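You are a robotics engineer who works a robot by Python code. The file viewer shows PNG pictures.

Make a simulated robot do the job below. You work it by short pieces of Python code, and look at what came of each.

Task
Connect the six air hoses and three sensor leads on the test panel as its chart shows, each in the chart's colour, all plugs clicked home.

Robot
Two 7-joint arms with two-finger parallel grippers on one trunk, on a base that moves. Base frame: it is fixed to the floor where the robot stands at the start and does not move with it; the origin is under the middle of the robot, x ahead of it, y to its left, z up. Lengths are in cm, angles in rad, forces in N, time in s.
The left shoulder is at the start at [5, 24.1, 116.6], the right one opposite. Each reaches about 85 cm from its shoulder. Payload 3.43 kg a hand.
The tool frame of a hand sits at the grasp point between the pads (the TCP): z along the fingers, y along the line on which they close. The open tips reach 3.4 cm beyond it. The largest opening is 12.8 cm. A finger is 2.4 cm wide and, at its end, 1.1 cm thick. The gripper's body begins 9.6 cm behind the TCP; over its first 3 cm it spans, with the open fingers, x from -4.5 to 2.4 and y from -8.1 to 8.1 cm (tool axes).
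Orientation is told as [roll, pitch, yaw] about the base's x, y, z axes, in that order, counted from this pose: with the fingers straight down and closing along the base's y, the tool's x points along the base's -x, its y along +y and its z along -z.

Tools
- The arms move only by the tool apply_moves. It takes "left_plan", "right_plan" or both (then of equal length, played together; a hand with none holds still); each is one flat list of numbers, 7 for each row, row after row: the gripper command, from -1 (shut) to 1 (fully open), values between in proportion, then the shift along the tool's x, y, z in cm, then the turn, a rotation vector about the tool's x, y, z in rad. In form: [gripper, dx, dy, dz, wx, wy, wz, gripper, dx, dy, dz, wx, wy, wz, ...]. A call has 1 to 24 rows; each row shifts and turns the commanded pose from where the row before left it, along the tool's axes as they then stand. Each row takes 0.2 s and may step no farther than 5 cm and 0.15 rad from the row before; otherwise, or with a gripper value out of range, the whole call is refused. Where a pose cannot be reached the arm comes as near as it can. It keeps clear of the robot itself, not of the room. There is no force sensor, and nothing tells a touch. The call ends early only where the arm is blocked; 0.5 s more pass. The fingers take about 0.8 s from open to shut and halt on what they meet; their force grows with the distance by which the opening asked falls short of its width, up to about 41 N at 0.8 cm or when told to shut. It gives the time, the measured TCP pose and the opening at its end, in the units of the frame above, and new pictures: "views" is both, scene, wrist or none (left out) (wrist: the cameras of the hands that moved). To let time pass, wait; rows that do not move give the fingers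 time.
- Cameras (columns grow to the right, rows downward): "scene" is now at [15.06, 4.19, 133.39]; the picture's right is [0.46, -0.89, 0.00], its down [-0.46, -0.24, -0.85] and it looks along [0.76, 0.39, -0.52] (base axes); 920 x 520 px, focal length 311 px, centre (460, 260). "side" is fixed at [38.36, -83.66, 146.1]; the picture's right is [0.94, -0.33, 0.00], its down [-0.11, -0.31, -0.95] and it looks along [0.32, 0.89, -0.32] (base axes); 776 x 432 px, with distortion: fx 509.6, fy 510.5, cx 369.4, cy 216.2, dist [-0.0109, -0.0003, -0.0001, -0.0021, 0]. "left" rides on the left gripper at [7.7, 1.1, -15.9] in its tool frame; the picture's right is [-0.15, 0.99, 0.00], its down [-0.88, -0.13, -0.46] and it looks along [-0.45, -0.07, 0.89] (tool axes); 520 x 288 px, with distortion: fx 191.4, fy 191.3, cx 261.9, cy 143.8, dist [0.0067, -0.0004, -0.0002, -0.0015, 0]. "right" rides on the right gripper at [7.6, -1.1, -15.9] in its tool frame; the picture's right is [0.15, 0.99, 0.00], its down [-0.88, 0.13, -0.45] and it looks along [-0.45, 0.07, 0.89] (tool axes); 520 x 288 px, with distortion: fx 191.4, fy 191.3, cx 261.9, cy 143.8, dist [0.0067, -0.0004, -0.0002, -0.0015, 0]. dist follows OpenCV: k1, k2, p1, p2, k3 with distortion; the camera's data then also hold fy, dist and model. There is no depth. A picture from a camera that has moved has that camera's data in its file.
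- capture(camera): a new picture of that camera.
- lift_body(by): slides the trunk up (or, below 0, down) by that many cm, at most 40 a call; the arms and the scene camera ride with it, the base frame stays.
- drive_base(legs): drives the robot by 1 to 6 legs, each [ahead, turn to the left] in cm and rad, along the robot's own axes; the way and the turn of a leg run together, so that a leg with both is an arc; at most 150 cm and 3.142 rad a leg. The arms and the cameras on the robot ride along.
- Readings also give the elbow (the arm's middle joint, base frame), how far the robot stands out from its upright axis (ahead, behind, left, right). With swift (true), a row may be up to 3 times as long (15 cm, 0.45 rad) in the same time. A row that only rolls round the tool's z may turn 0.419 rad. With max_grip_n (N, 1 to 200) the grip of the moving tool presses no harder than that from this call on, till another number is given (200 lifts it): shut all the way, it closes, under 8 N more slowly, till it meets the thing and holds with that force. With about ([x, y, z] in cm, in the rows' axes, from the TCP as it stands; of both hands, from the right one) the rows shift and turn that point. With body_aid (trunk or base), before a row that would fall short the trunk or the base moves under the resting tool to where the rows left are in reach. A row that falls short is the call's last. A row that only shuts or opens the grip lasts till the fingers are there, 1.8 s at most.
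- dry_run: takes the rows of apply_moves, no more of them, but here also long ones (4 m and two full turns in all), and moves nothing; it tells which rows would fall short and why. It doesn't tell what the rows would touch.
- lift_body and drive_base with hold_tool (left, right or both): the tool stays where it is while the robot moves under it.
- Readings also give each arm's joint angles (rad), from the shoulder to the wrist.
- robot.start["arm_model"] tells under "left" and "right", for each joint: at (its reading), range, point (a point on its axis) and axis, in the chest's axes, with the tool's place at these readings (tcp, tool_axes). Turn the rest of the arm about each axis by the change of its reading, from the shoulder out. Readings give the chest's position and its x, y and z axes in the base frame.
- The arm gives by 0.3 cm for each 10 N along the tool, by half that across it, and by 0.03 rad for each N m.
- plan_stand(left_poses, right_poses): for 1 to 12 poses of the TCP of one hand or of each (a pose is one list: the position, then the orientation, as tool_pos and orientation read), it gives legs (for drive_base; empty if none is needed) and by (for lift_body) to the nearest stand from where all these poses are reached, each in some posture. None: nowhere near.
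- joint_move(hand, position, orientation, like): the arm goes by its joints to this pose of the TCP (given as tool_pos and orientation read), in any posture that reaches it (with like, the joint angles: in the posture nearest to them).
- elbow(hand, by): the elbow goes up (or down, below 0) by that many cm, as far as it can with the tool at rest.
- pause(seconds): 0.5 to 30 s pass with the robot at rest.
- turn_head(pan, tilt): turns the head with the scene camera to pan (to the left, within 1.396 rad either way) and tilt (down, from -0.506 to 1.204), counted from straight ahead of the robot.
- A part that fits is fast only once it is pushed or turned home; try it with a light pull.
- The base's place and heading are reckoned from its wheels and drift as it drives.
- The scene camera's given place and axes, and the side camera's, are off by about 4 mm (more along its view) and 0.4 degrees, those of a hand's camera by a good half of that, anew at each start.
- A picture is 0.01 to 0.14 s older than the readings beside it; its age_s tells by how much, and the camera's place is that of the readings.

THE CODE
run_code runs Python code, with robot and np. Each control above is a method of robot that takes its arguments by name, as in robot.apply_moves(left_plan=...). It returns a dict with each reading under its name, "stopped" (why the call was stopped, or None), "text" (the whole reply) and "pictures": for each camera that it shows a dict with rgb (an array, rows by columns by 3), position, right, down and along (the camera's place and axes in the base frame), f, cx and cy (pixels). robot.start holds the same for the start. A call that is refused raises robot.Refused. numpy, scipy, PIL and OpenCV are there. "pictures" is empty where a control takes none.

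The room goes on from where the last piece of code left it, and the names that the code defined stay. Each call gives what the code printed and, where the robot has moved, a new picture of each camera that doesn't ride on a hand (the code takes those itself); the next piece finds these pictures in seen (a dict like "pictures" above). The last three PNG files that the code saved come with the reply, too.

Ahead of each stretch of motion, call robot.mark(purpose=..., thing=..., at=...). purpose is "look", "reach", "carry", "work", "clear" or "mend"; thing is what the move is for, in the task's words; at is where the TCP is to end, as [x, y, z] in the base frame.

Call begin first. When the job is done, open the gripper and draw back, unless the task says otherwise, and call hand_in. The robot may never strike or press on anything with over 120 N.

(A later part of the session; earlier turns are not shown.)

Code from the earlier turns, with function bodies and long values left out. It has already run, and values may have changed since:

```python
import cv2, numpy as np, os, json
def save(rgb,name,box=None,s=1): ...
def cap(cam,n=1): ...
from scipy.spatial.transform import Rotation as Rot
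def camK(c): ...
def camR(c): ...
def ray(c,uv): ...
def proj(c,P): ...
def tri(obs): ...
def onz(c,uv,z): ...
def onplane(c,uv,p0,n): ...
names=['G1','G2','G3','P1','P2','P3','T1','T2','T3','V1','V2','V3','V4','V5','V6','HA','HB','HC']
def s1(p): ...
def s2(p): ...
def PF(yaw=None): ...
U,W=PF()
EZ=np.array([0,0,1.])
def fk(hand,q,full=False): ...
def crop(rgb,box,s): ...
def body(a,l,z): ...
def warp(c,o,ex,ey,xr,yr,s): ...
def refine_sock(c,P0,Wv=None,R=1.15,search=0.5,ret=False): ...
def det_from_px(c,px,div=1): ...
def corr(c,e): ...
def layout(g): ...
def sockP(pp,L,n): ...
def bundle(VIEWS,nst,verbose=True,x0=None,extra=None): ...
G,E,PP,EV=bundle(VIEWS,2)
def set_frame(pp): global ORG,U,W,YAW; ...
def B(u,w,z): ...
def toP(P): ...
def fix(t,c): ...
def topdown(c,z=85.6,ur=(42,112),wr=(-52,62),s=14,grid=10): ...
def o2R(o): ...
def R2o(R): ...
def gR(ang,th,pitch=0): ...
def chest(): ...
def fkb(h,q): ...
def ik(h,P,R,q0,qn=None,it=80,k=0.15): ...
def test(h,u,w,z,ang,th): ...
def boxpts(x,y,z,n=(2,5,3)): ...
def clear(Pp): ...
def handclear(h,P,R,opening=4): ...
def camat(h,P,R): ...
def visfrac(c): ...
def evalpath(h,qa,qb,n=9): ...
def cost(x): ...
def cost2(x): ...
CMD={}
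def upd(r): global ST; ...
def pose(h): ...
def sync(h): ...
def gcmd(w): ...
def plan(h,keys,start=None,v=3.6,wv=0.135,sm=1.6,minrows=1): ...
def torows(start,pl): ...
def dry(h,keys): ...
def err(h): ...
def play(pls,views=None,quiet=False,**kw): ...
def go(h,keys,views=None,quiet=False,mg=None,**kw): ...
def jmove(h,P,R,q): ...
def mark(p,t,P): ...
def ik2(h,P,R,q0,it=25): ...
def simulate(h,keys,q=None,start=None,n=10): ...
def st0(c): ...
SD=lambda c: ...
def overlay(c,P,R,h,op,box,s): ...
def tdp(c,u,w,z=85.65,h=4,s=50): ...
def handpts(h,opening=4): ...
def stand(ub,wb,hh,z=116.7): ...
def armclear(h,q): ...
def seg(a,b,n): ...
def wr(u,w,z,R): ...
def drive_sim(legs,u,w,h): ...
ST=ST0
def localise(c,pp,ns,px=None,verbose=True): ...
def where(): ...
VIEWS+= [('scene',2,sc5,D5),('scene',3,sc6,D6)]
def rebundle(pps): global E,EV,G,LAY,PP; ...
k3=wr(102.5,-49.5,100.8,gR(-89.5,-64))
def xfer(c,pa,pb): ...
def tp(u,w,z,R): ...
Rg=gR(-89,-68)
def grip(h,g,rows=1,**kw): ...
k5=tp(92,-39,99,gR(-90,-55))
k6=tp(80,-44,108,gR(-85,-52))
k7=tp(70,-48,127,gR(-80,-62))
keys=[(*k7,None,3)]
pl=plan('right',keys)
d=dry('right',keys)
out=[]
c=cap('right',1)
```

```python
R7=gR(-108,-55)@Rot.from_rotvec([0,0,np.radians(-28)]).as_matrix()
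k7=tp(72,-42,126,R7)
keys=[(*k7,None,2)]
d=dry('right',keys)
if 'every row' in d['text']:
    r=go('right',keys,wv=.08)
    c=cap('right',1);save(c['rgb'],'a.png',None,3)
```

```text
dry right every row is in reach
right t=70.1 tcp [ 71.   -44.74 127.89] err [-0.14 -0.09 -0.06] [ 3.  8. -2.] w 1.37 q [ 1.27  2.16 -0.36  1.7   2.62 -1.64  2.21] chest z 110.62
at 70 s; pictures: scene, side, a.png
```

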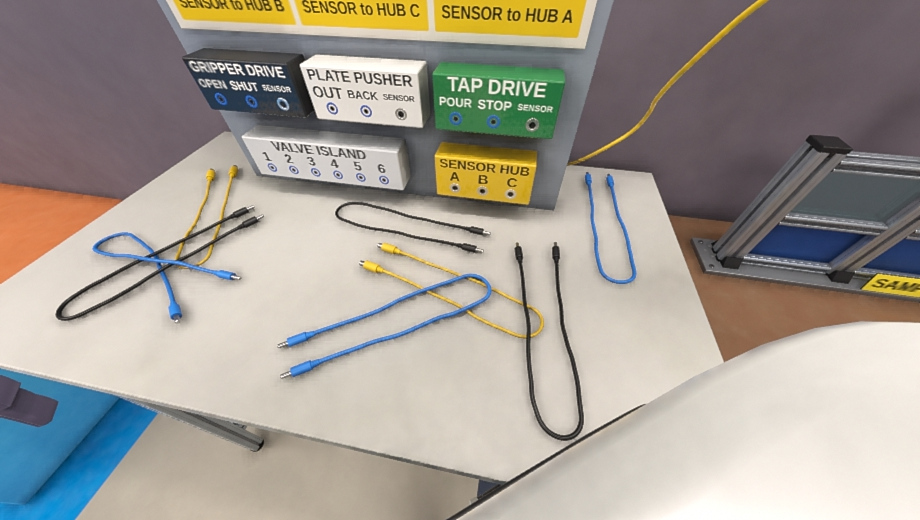

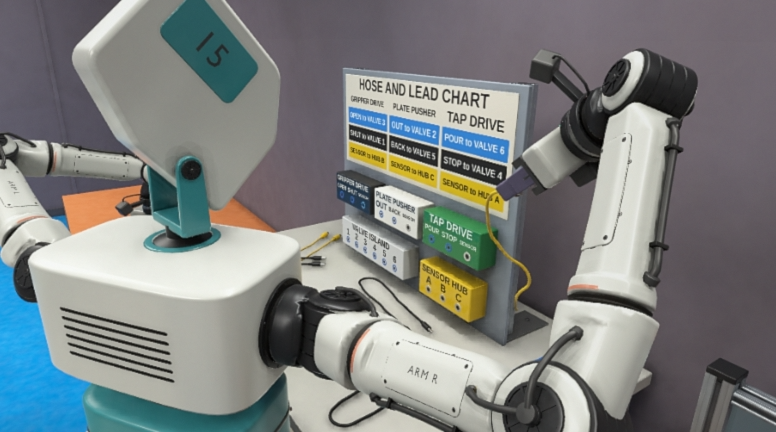

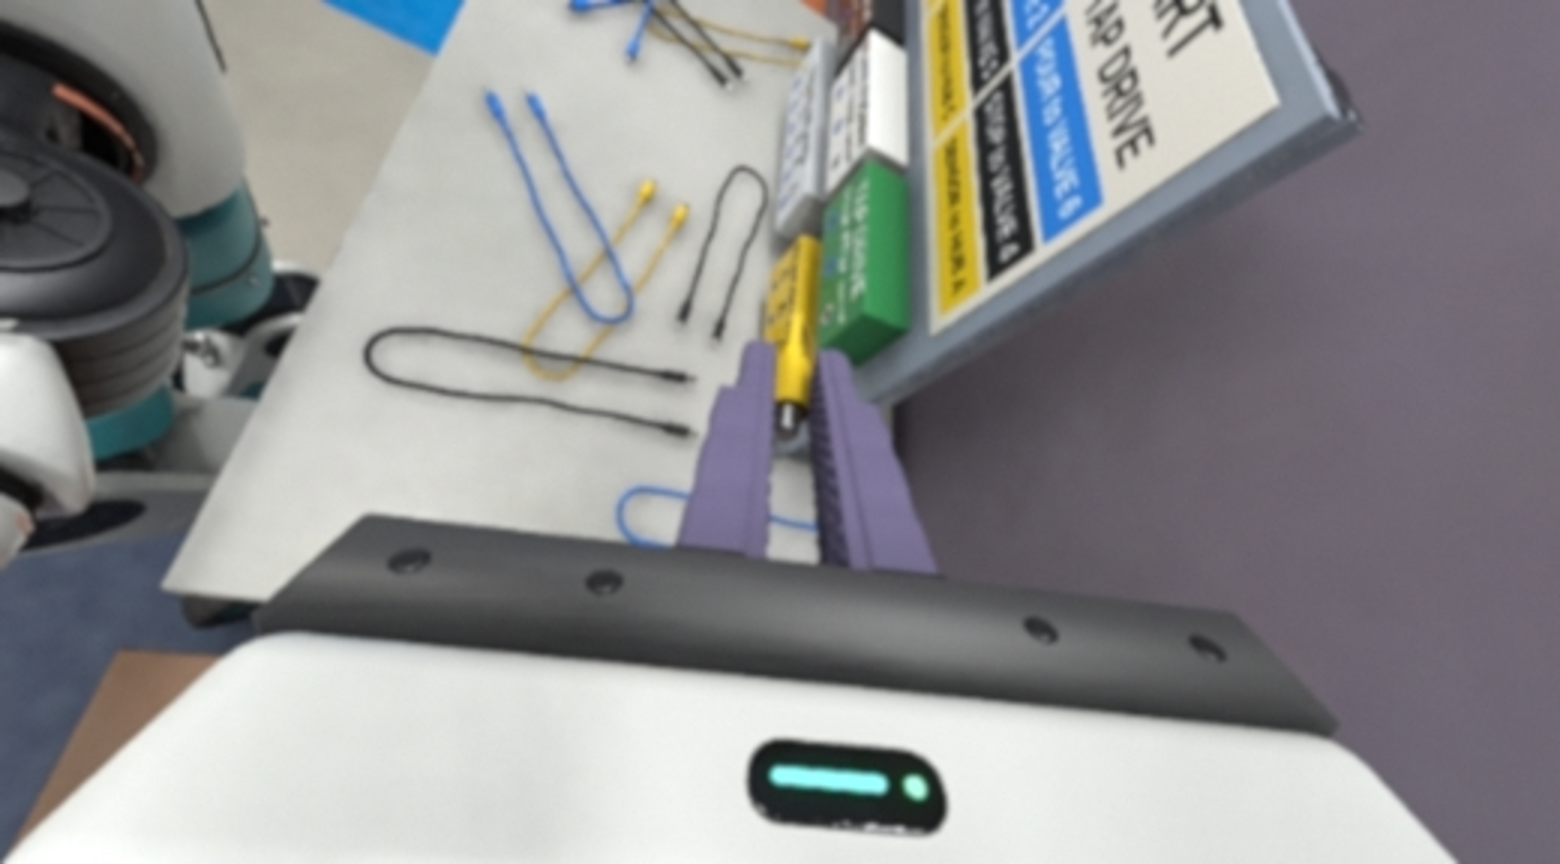

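```python
r=robot.lift_body(by=6);upd(r);sync('left');sync('right');print(where(),toP(pose('right')[0]))
for u,w,z in ((62,-42,138),(64,-44,142),(60,-40,136)):
    k=tp(u,w,z,R7);print(simulate('right',[k],n=6))
c=cap('side',1);save(crop(c['rgb'],(440,150,640,400),4),'a.png')
```

```text
[ 26.91 -23.83 116.68   0.64] [ 71.15 -44.71 133.78]
(array([ 1.18,  2.12,  0.12,  1.65,  2.68, -1.84,  2.57]), np.float64(0.16658989520802092), np.float64(6.941126745241583e-14))
(array([ 0.95,  2.16,  0.27,  1.4 ,  2.66, -1.93,  2.48]), np.float64(0.08136902648179234), np.float64(4.5148657499309205e-14))
(array([ 1.29,  2.13,  0.07,  1.79,  2.71, -1.77,  2.64]), np.float64(0.15078548722530138), np.float64(7.836034336721625e-14))
at 73 s; pictures: scene, side, a.png
```

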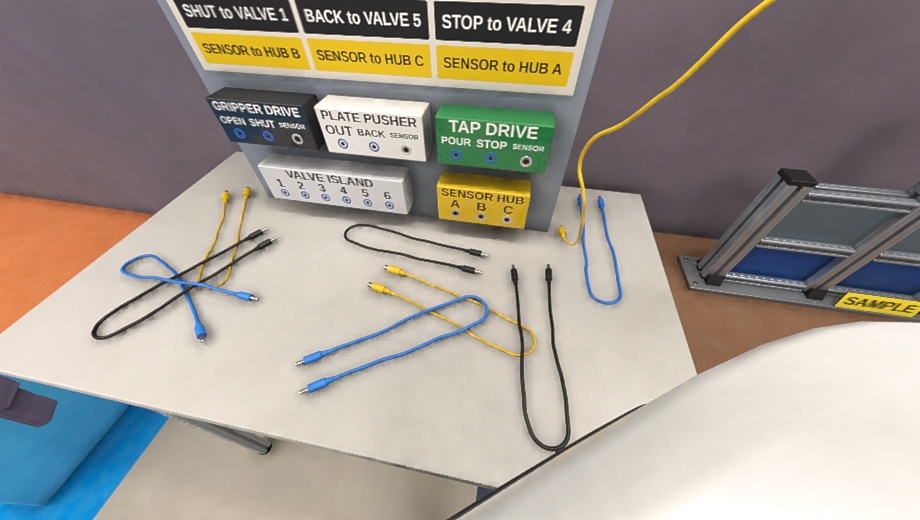

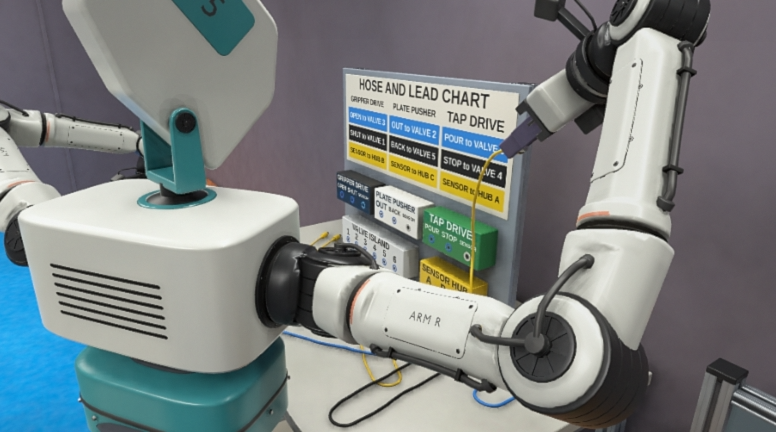

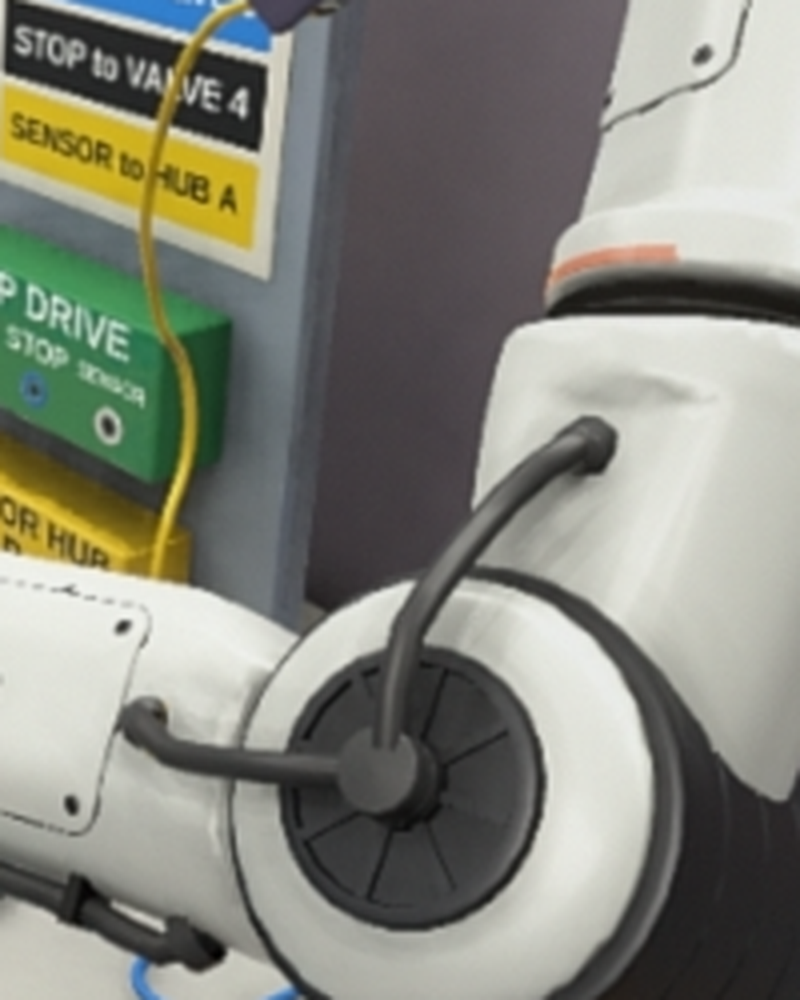

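```python
R8=gR(-108,-62)@Rot.from_rotvec([0,0,np.radians(-32)]).as_matrix()
k8=tp(57,-48,139,R8)
keys=[(*k8,None,2.2)];print(simulate('right',keys))
d=dry('right',keys)
if 'every row' in d['text']:
    r=go('right',keys)
    c=cap('right',1);save(c['rgb'],'a.png',None,3)
```

```text
(array([ 1.39,  2.13,  0.1 ,  1.54,  2.73, -1.98,  2.56]), np.float64(0.02616291472343968), np.float64(5.936657165392569e-14))
dry right every row is in reach
right t=77.9 tcp [ 56.17 -50.82 140.74] err [0.1  0.03 0.14] [-2. -2. -0.] w 1.37 q [ 1.41  2.25 -0.04  1.55  2.81 -1.93  2.43] chest z 117.02
at 78 s; pictures: scene, side, a.png
```

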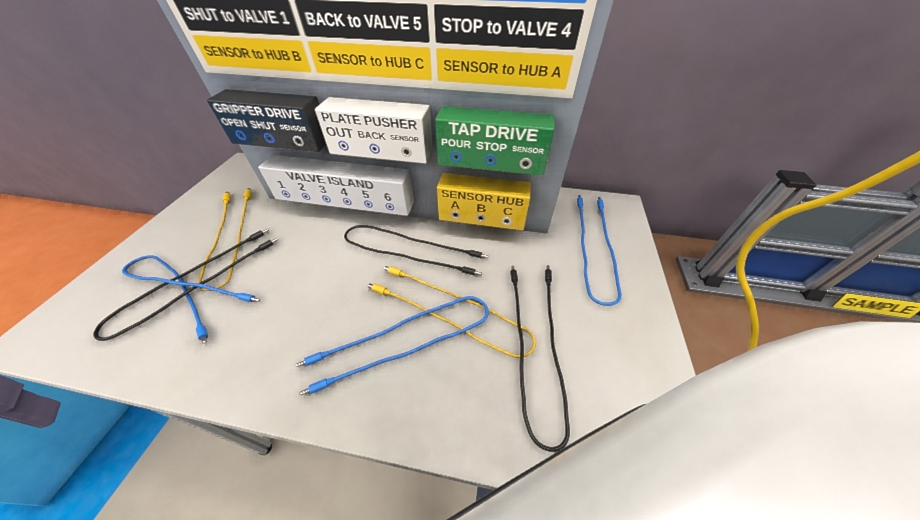

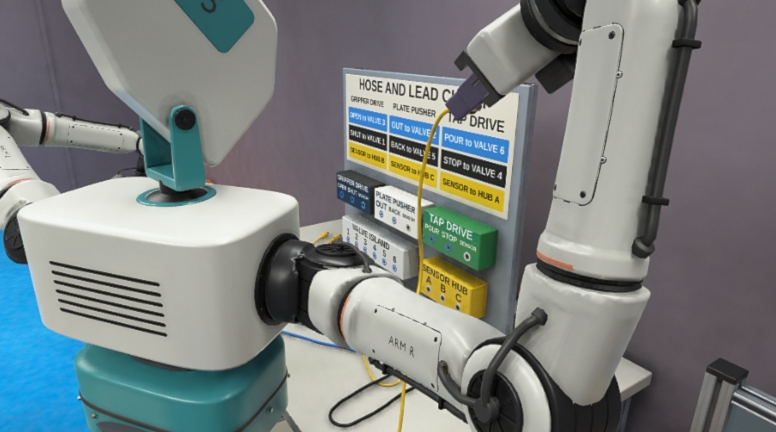

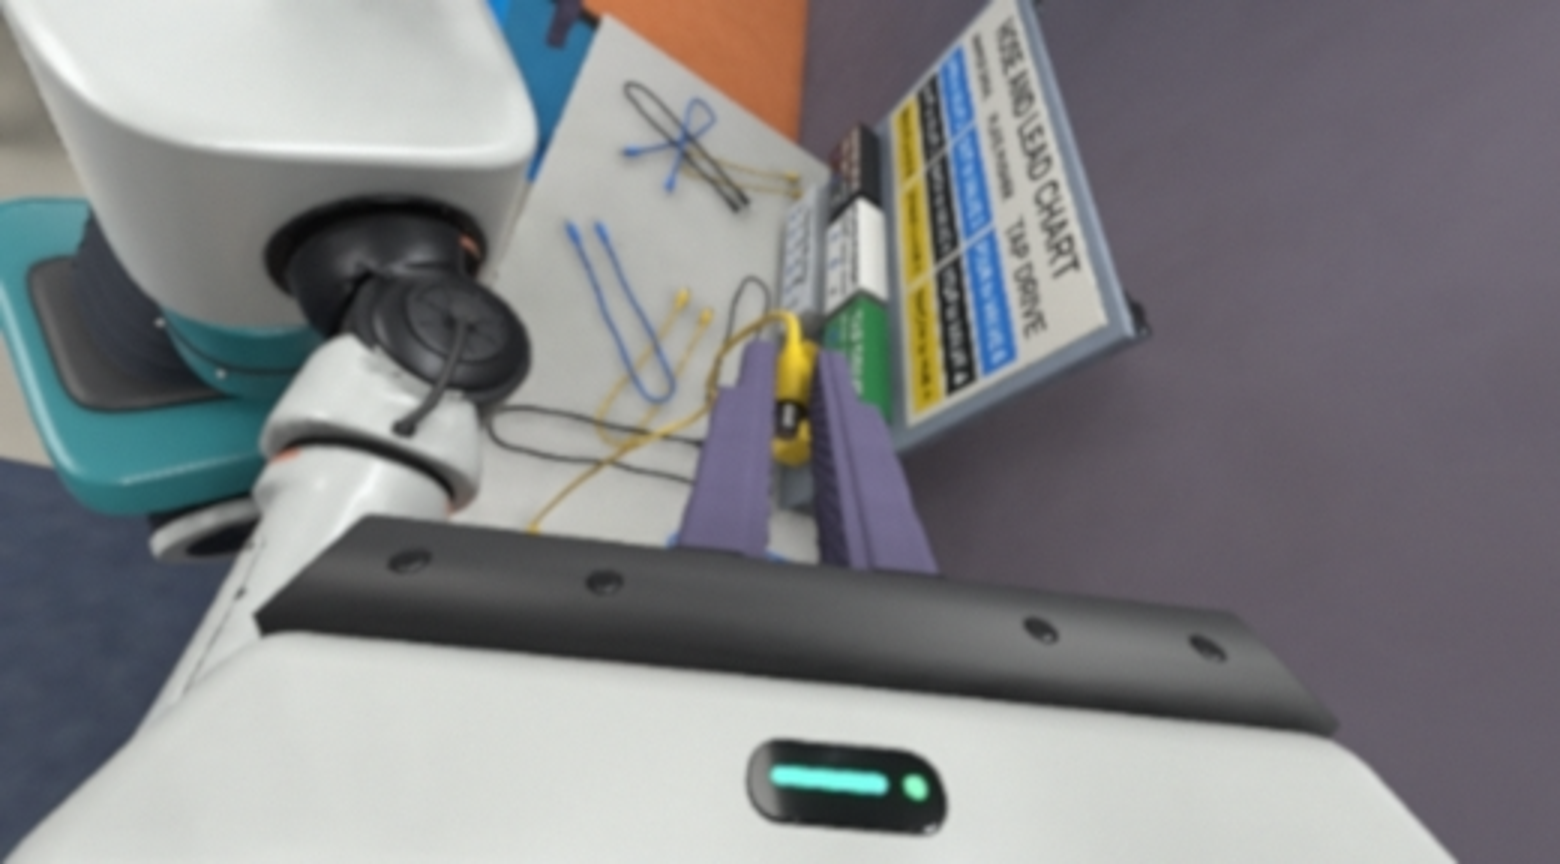

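```python
c=fix('right',cap('right',1));sdn=xfer(fix('side',cap('side',1)),PP[0],PP[3]);scn=fix('scene',cap('scene',1))
save(crop(c['rgb'],(140,90,290,200),8),'a.png')
for z in (86,88,90): print(toP(onz(c,(533/3,527/3),z)))
for p in [(401,431),(403,385),(420,285),(421,185),(436,120)]: print([toP(onplane(sdn,p,B(0,w,0),W)) for w in (-38,-42)])
print(robot.pause.__doc__)
```

```text
[ 57.96 -38.78  86.  ]
[ 57.66 -39.41  88.  ]
[ 57.35 -40.05  90.  ]
[array([ 57.61, -38.  ,  87.61]), array([ 54.59, -42.  ,  92.11])]
[array([ 57.73, -38.  ,  96.24]), array([ 54.7 , -42.  , 100.08])]
[array([ 60.26, -38.  , 112.43]), array([ 57.03, -42.  , 115.02])]
[array([ 59.77, -38.  , 127.41]), array([ 56.59, -42.  , 128.83])]
[array([ 61.88, -38.  , 135.88]), array([ 58.53, -42.  , 136.65])]
None
at 82 s; pictures: a.png
```

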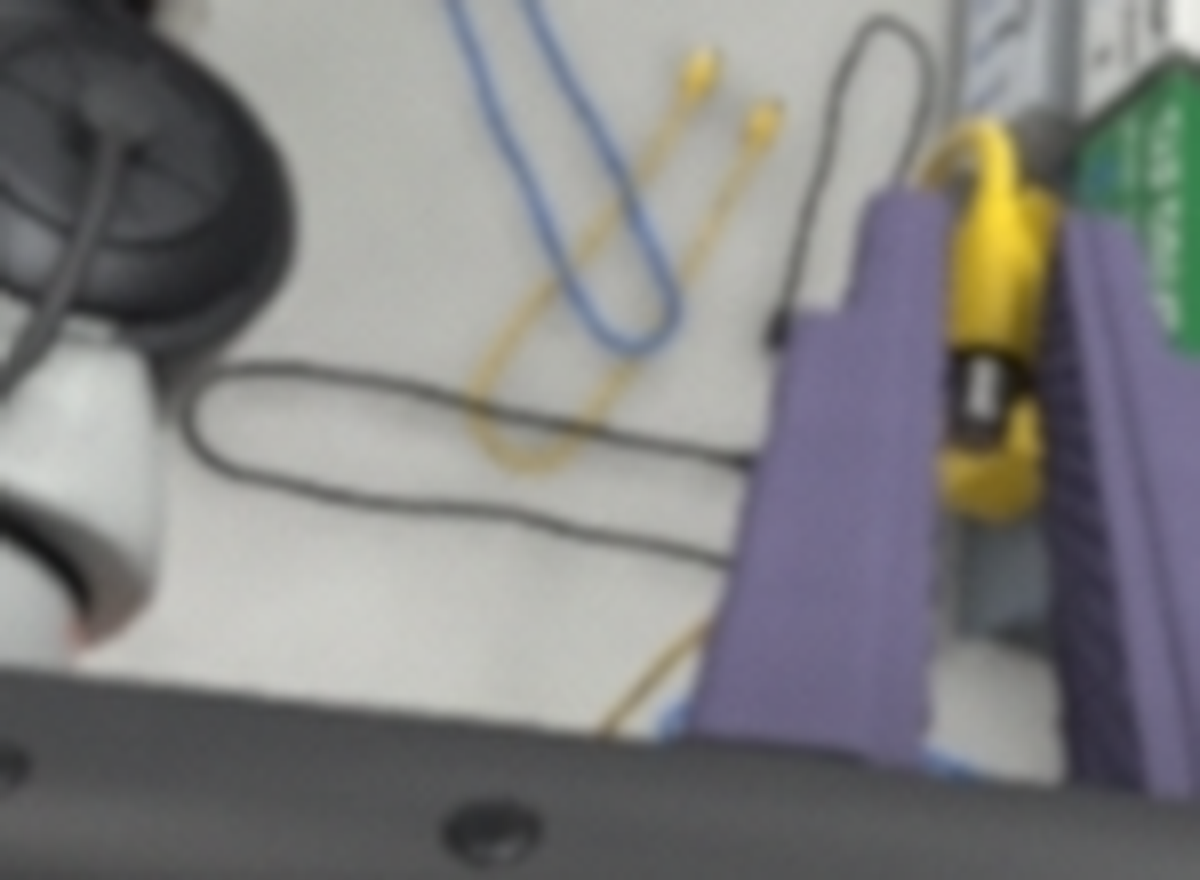

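```python
R9=gR(-112,-76)@Rot.from_rotvec([0,0,np.radians(-34)]).as_matrix()
k9=tp(60,-46,143,R9)
keys=[(*k9,None,1.2)];print(simulate('right',keys))
d=dry('right',keys)
print(where())
legs=[[-14,0],[0,0.66],[34.8,0],[0,-1.06]]
tr=drive_sim(legs,*where()[[0,1,3]]);print(np.array(tr[-1]))
qR=simulate('right',keys)[0];qL=np.array(ST['left_joint angles']);ST0=dict(ST);cl=[]
for s_ in tr:
    ST=stand(*s_);cl.append([handclear('left',*fkb('left',qL)[:2],12.8),handclear('right',*fkb('right',qR)[:2],4),armclear('right',qR)])
print(np.min(cl,0),toP(fkb('right',qR)[0]));ST=ST0
if 'every row' in d['text']:
    r=go('right',keys,wv=.06)
    r=robot.drive_base(legs=legs[:2]);upd(r);print(where())
    sc7=r['pictures']['scene']
```

```text
(array([ 1.54,  2.04,  0.03,  1.64,  2.6 , -1.75,  2.6 ]), np.float64(0.06657271090750383), np.float64(7.872731732456613e-14))
dry right every row is in reach
[ 26.76 -23.87 117.02   0.64]
[24.83  1.3   0.24]
[26.74 16.33 11.63] [ 44.5  -34.36 143.5 ]
right t=86.8 tcp [ 58.89 -49.08 143.91] err [ 0.13 -0.02  0.09] [3. 3. 0.] w 1.37 q [ 1.52  2.19 -0.1   1.63  2.72 -1.67  2.45] chest z 117.02
[ 15.51 -32.29 116.98   1.3 ]
at 90 s; pictures: scene, side
```

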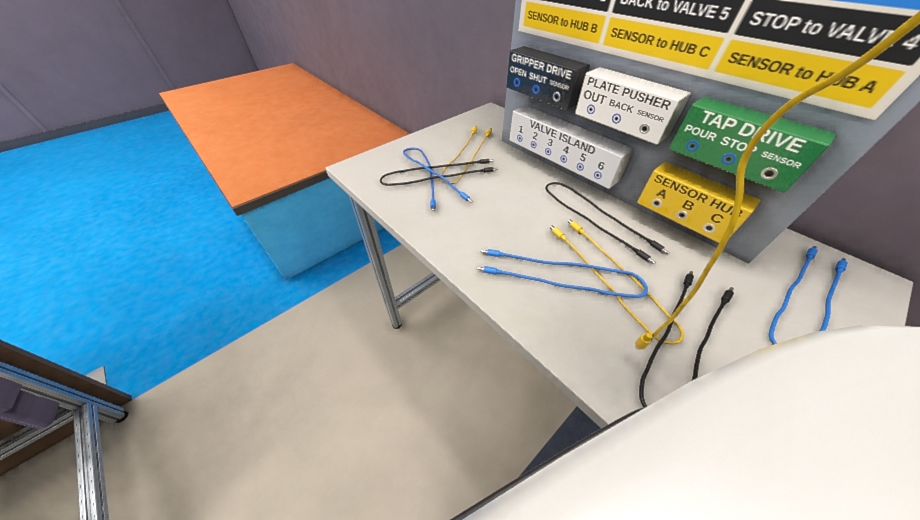

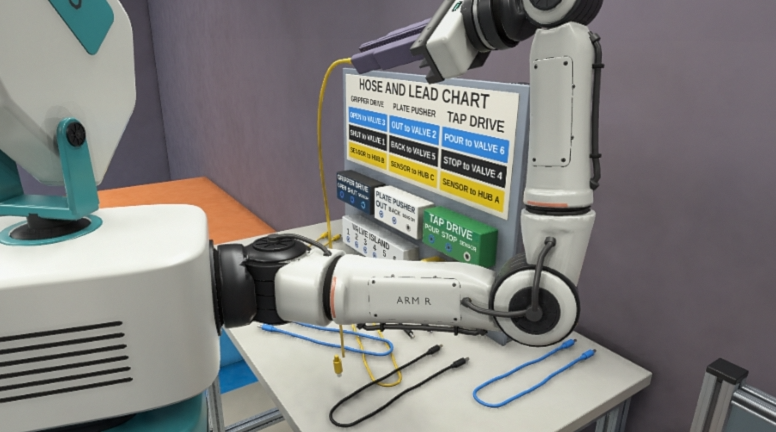

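```python
pp7,D7=localise(sc7,PP[3],['P1','P2','P3','T1','T3','V2','V3','V4','V5','V6','HA','HB'],{'P1':(591,109),'T3':(769,173),'V1':(519,137),'HA':(657,203)})
set_frame(pp7);u,w,_,h=where();print(u,w,h)
d=np.array([26.0-u,1.5-w]);a=np.arctan2(d[1],d[0]);t=2*(a-h);print(t,np.linalg.norm(d))
r=robot.drive_base(legs=[[float(np.linalg.norm(d)),float(t)],[0,float(0.22-h-t)]]);upd(r);print(where())
r=robot.turn_head(pan=-0.25,tilt=0.85);upd(r)
sc8=r['pictures']['scene']
```

```text
panel [82.6778, 25.8723, 0.2584] res [0.06 0.07 0.1  0.05 0.17 0.13 0.07 0.05 0.06 0.05 0.04 0.09]
15.481012208003143 -31.99792086725939 1.2884682371585694
-0.04388030174164337 35.110679381028085
STOPPED: stopped in leg 1: the robot was blocked (the scanner: something stands in the base's way); the commanded pose is now the measured one
[ 25.91   0.76 117.09   1.24]
at 102 s; pictures: scene, side
```

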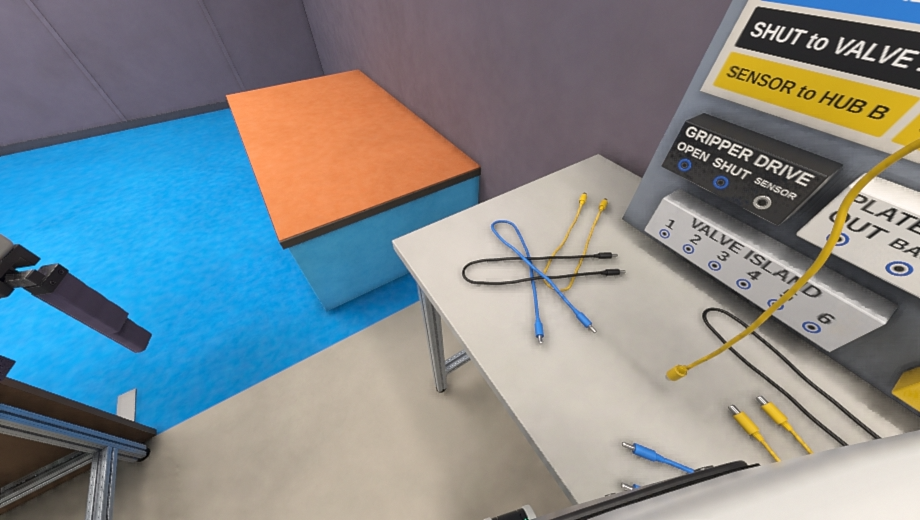

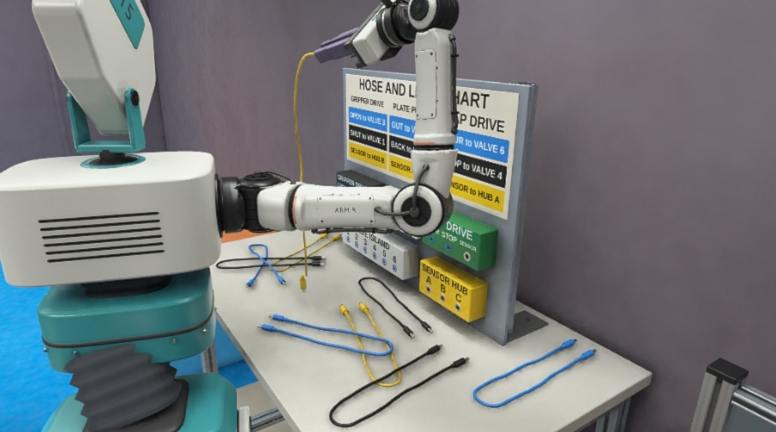

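```python
r=robot.drive_base(legs=[[-1.0,-0.3],[0,-0.72]]);upd(r);print(where())
sc8=r['pictures']['scene'];save(sc8['rgb'],'a.png',None,2)
```

```text
[ 25.48  -0.23 116.95   0.19]
at 110 s; pictures: scene, side, a.png
```

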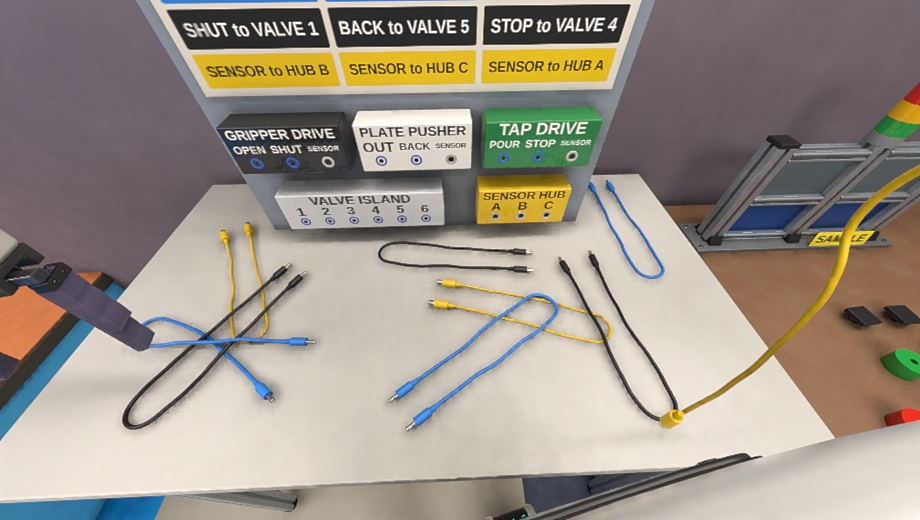

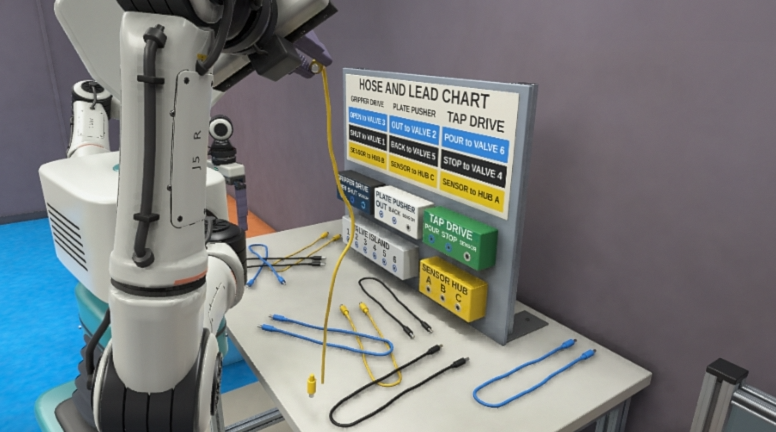

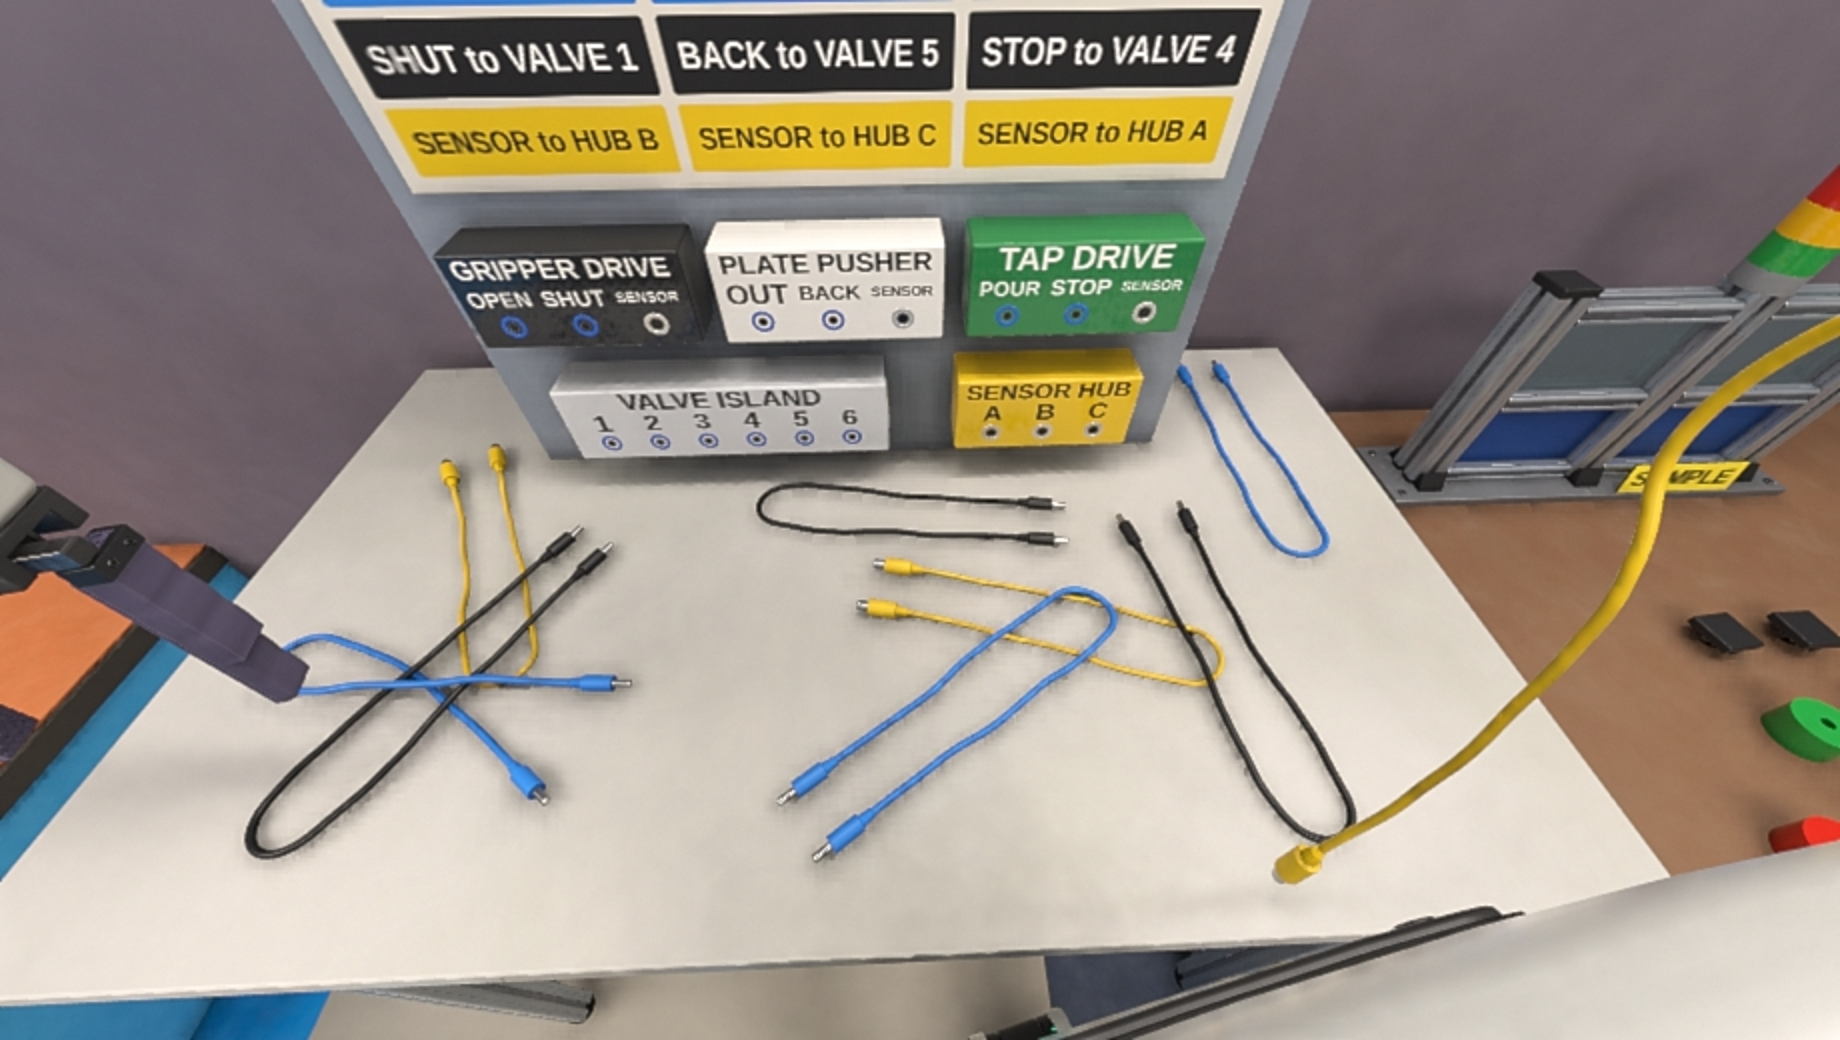

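```python
sc8=cap('scene',2)
pp8,D8=localise(sc8,pp7,names,{'G1':(257,163),'T3':(571.5,156),'V1':(306,221.5),'HC':(546,214.5)})
VIEWS+=[('scene',4,sc7,D7),('scene',5,sc8,D8)]
rebundle([*PP,pp7,pp8]);set_frame(PP[5]);sync('left');sync('right');print(where())
P,R=pose('right');print(toP(P+3.4*R[:,2]),[R[:,2]@U,R[:,2]@W,R[2,2]])
Ra=gR(-120,-62)@Rot.from_rotvec([0,0,np.radians(-30)]).as_matrix()
Rb=gR(-110,-52)@Rot.from_rotvec([0,0,np.radians(-28)]).as_matrix()
keys=[(*tp(66,-43.5,143,Ra),None,1.65),(*tp(65,-44,131,Rb),None,1.7)]
print(simulate('right',keys));d=dry('right',keys)
if 'every row' in d['text']:
    mark('carry','third sensor lead',B(72,-36,90))
    r=go('right',keys)
```

```text
panel [83.0631, 25.4474, 0.2395] res [0.15 0.12 0.17 0.1  0.06 0.07 0.08 0.07 0.16 0.05 0.05 0.04 0.06 0.05 0.04 0.11 0.02 0.09]
layout [  5.71  20.03   4.61  11.01   5.01 -19.03  91.6  104.14] sd [0.03 0.1  0.02 0.06 0.03 0.1  0.39 0.36]
cam err
 [[ 0.21 -0.24 -0.04  3.28 -1.63  2.85]
 [-0.01  0.23  0.1  -3.58 -0.93 -2.32]
 [ 0.   -0.    0.   -0.    0.    0.  ]
 [ 0.    0.   -0.   -0.    0.    0.  ]]
panel [[82.9915, 24.4648, 0.2278], [82.8318, 25.8446, 0.2488], [83.2583, 25.3648, 0.2438], [83.0715, 25.6197, 0.2494], [82.6306, 25.8883, 0.2576], [83.046, 25.4479, 0.2398]] sd [0.4032, 0.2559, 0.003, 0.3093, 0.2257, 0.0031, 0.4209, 0.3496, 0.0032, 0.319, 0.2815, 0.0029, 0.3749, 0.3167, 0.0032, 0.3208, 0.236, 0.0029]
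rms px [0.07, 0.09, 0.07, 0.06, 0.07, 0.07, 0.06, 0.06]
[ 25.34  -0.87 116.95   0.21]
[ 46.31 -34.72 143.18] [np.float64(0.7025643347395837), np.float64(0.669240708882528), np.float64(-0.24190954740633513)]
(array([ 0.46,  1.96,  0.12,  0.99,  2.62, -2.01,  1.62]), np.float64(0.0), np.float64(2.343753680274604))
dry right every row is in reach
right t=122.4 tcp [ 63.97 -46.66 132.97] err [-0.11 -0.14 -0.12] [1. 1. 3.] w 1.37 q [ 0.46  2.03 -0.02  0.98  2.73 -2.02  1.54] chest z 116.75
at 123 s; pictures: scene, side
```

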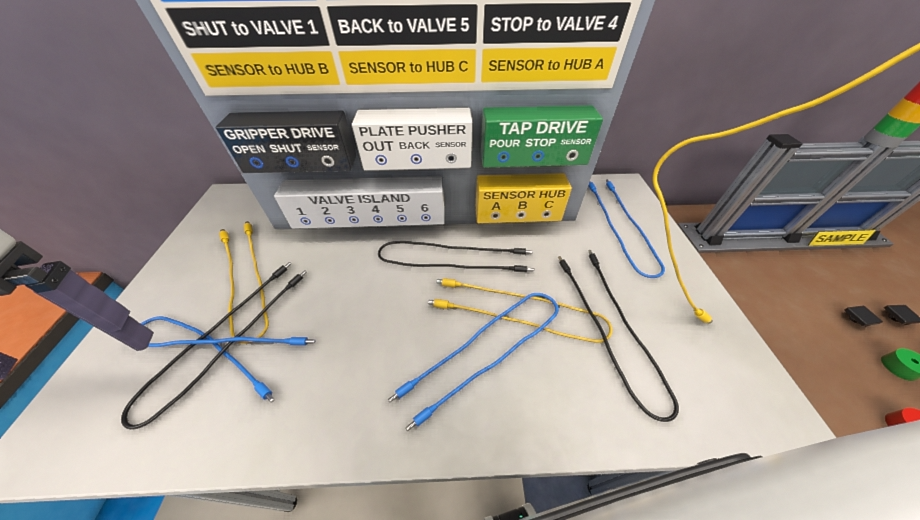

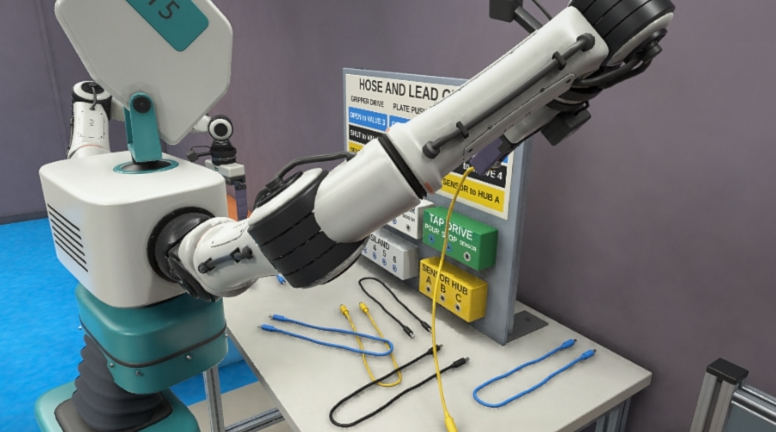

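```python
def rl(R,d): return R@Rot.from_rotvec([0,0,np.radians(d)]).as_matrix()
keys=[(*tp(62,-31,123,rl(gR(-100,-50),-15)),None,2.4),(*tp(59,-20,110,gR(-90,-48)),None,2.4),(*tp(55,-23,98,gR(-80,-48)),None,2.4),(*tp(53,-34,90,gR(-76,-52)),None,2.2),(*tp(53,-37,87.0,gR(-75,-56)),None,1.5)]
q=None;a=CMD['right']
for k in keys:
    q,mm,em=simulate('right',[k],q,a);print(q,'%.2f %.2f'%(mm,em),toP(fkb('right',q)[2][3]));a=k[:2]
d=dry('right',keys)
```

```text
[ 1.16  1.86 -0.48  1.69  2.63 -1.75  2.04] 0.01 0.00 [ 35.1  -54.02 121.52]
[ 1.51  1.86 -1.1   2.2   2.52 -1.38  2.21] 0.24 0.00 [ 34.46 -54.35 118.12]
[ 1.51  1.99 -1.55  2.23  2.39 -1.33  1.72] 0.27 0.00 [ 30.63 -54.05 117.45]
[ 1.47  2.01 -1.84  1.84  2.4  -1.5   1.17] 0.31 0.00 [ 30.05 -53.96 117.36]
[ 1.54  1.92 -2.03  1.62  2.45 -1.56  0.98] 0.42 0.00 [ 32.53 -54.27 116.11]
dry right every row is in reach
at 123 s; pictures: scene, side
```

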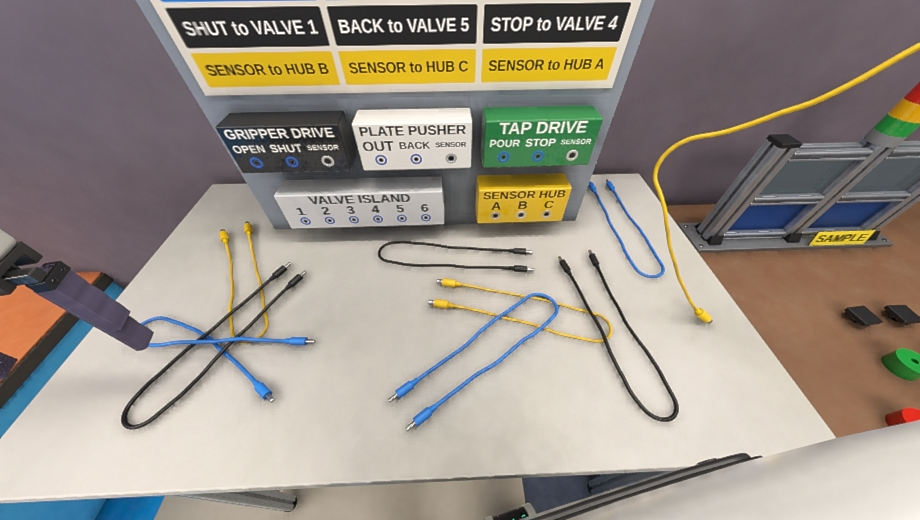

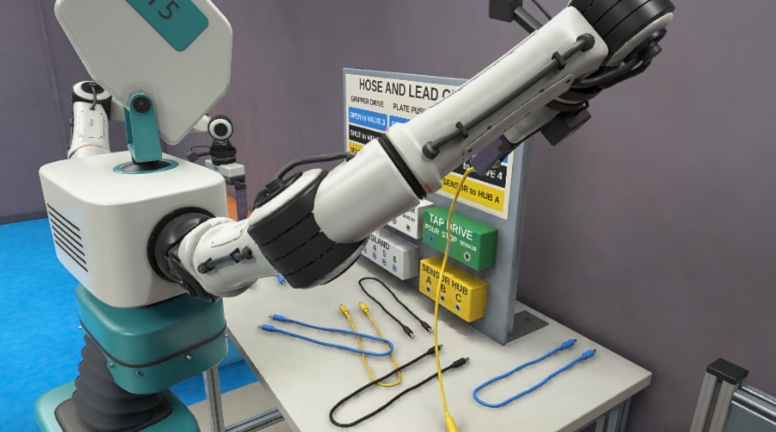

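```python
r=go('right',[keys[0],keys[1],(*tp(56,-24,100,gR(-80,-48)),None,2.4)])
save(topdown(fix('scene',cap('scene'))),'a.png')
```

```text
right t=127.4 tcp [ 56.31 -26.37 102.24] err [-0.13  0.12 -0.04] [-1.  0. -2.] w 1.37 q [ 0.99  2.03 -1.15  2.19  2.58 -1.25  1.55] chest z 116.99
at 127 s; pictures: scene, side, a.png
```

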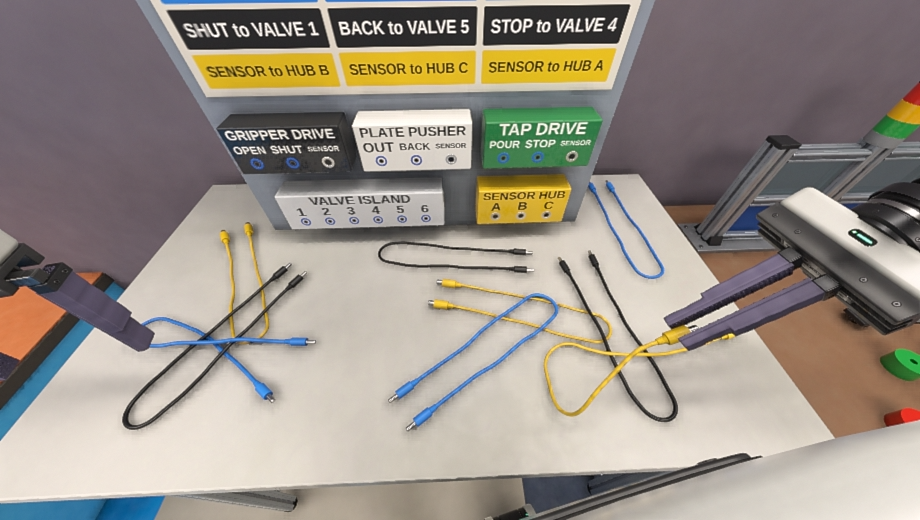

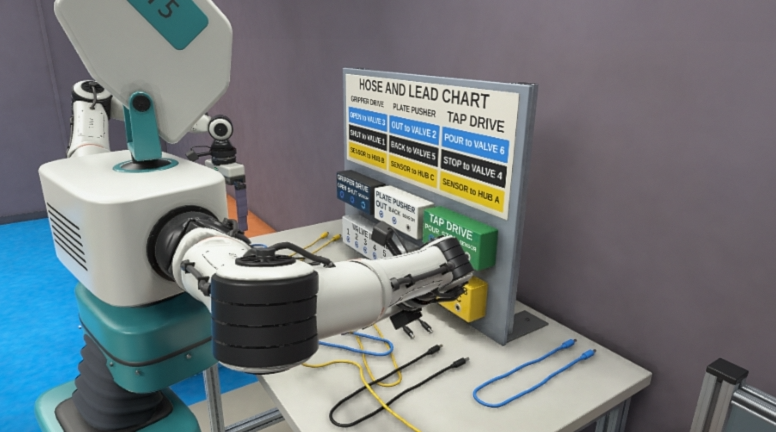

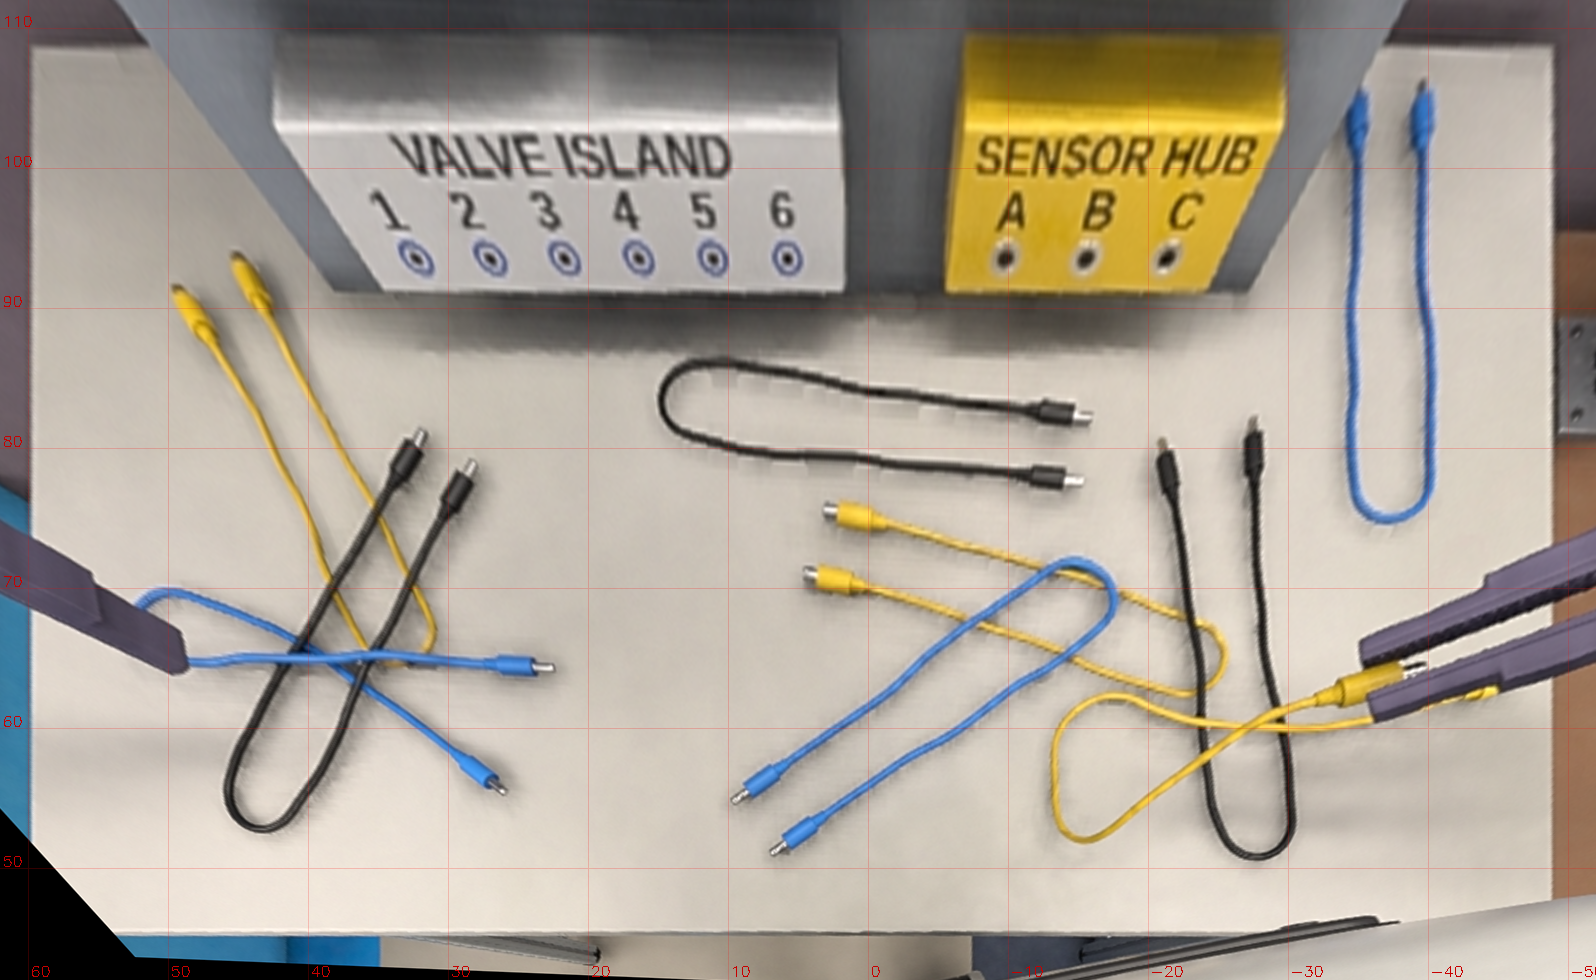

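```python
Rs=gR(-66,-56)
keys=[(*tp(64,-33,93,gR(-70,-52)),None,3),(*tp(68,-37,86.75,Rs),None,1.8)]
print(simulate('right',keys));d=dry('right',keys)
if 'every row' in d['text']:
    mark('carry','third sensor lead',keys[-1][0])
    r=go('right',keys)
    mark('clear','third sensor lead',keys[-1][0]+EZ*8)
    r=grip('right',gcmd(3.4))
    r=go('right',[(keys[-1][0]+EZ*7-Rs[:,2]*2,Rs,None)])
    save(topdown(fix('scene',cap('scene'))),'a.png')
    c=fix('right',cap('right',2));save(c['rgb'],'b.png',None,3)
```

```text
(array([ 1.1 ,  1.31, -1.49,  0.94,  2.48, -1.81,  0.9 ]), np.float64(0.2008489961723865), np.float64(6.130474382989458e-14))
dry right every row is in reach
right t=130.3 tcp [ 69.05 -39.66  88.53] err [-0.1  -0.08 -0.12] [-2. -3.  0.] w 1.37 q [ 0.89  1.3  -1.19  0.95  2.38 -1.84  0.95] chest z 116.99
right t=130.9 tcp [ 69.04 -39.67  88.53] err [-0.11 -0.1  -0.12] [-2. -3.  0.] w 3.46 q [ 0.89  1.31 -1.19  0.95  2.38 -1.83  0.95] chest z 116.99
right t=132.2 tcp [ 69.88 -41.    96.76] err [ 0.05  0.09 -0.01] [-2. -5.  0.] w 3.46 q [ 1.03  1.36 -1.1   0.97  2.35 -1.99  1.09] chest z 116.99
at 132 s; pictures: scene, side, a.png, b.png
```

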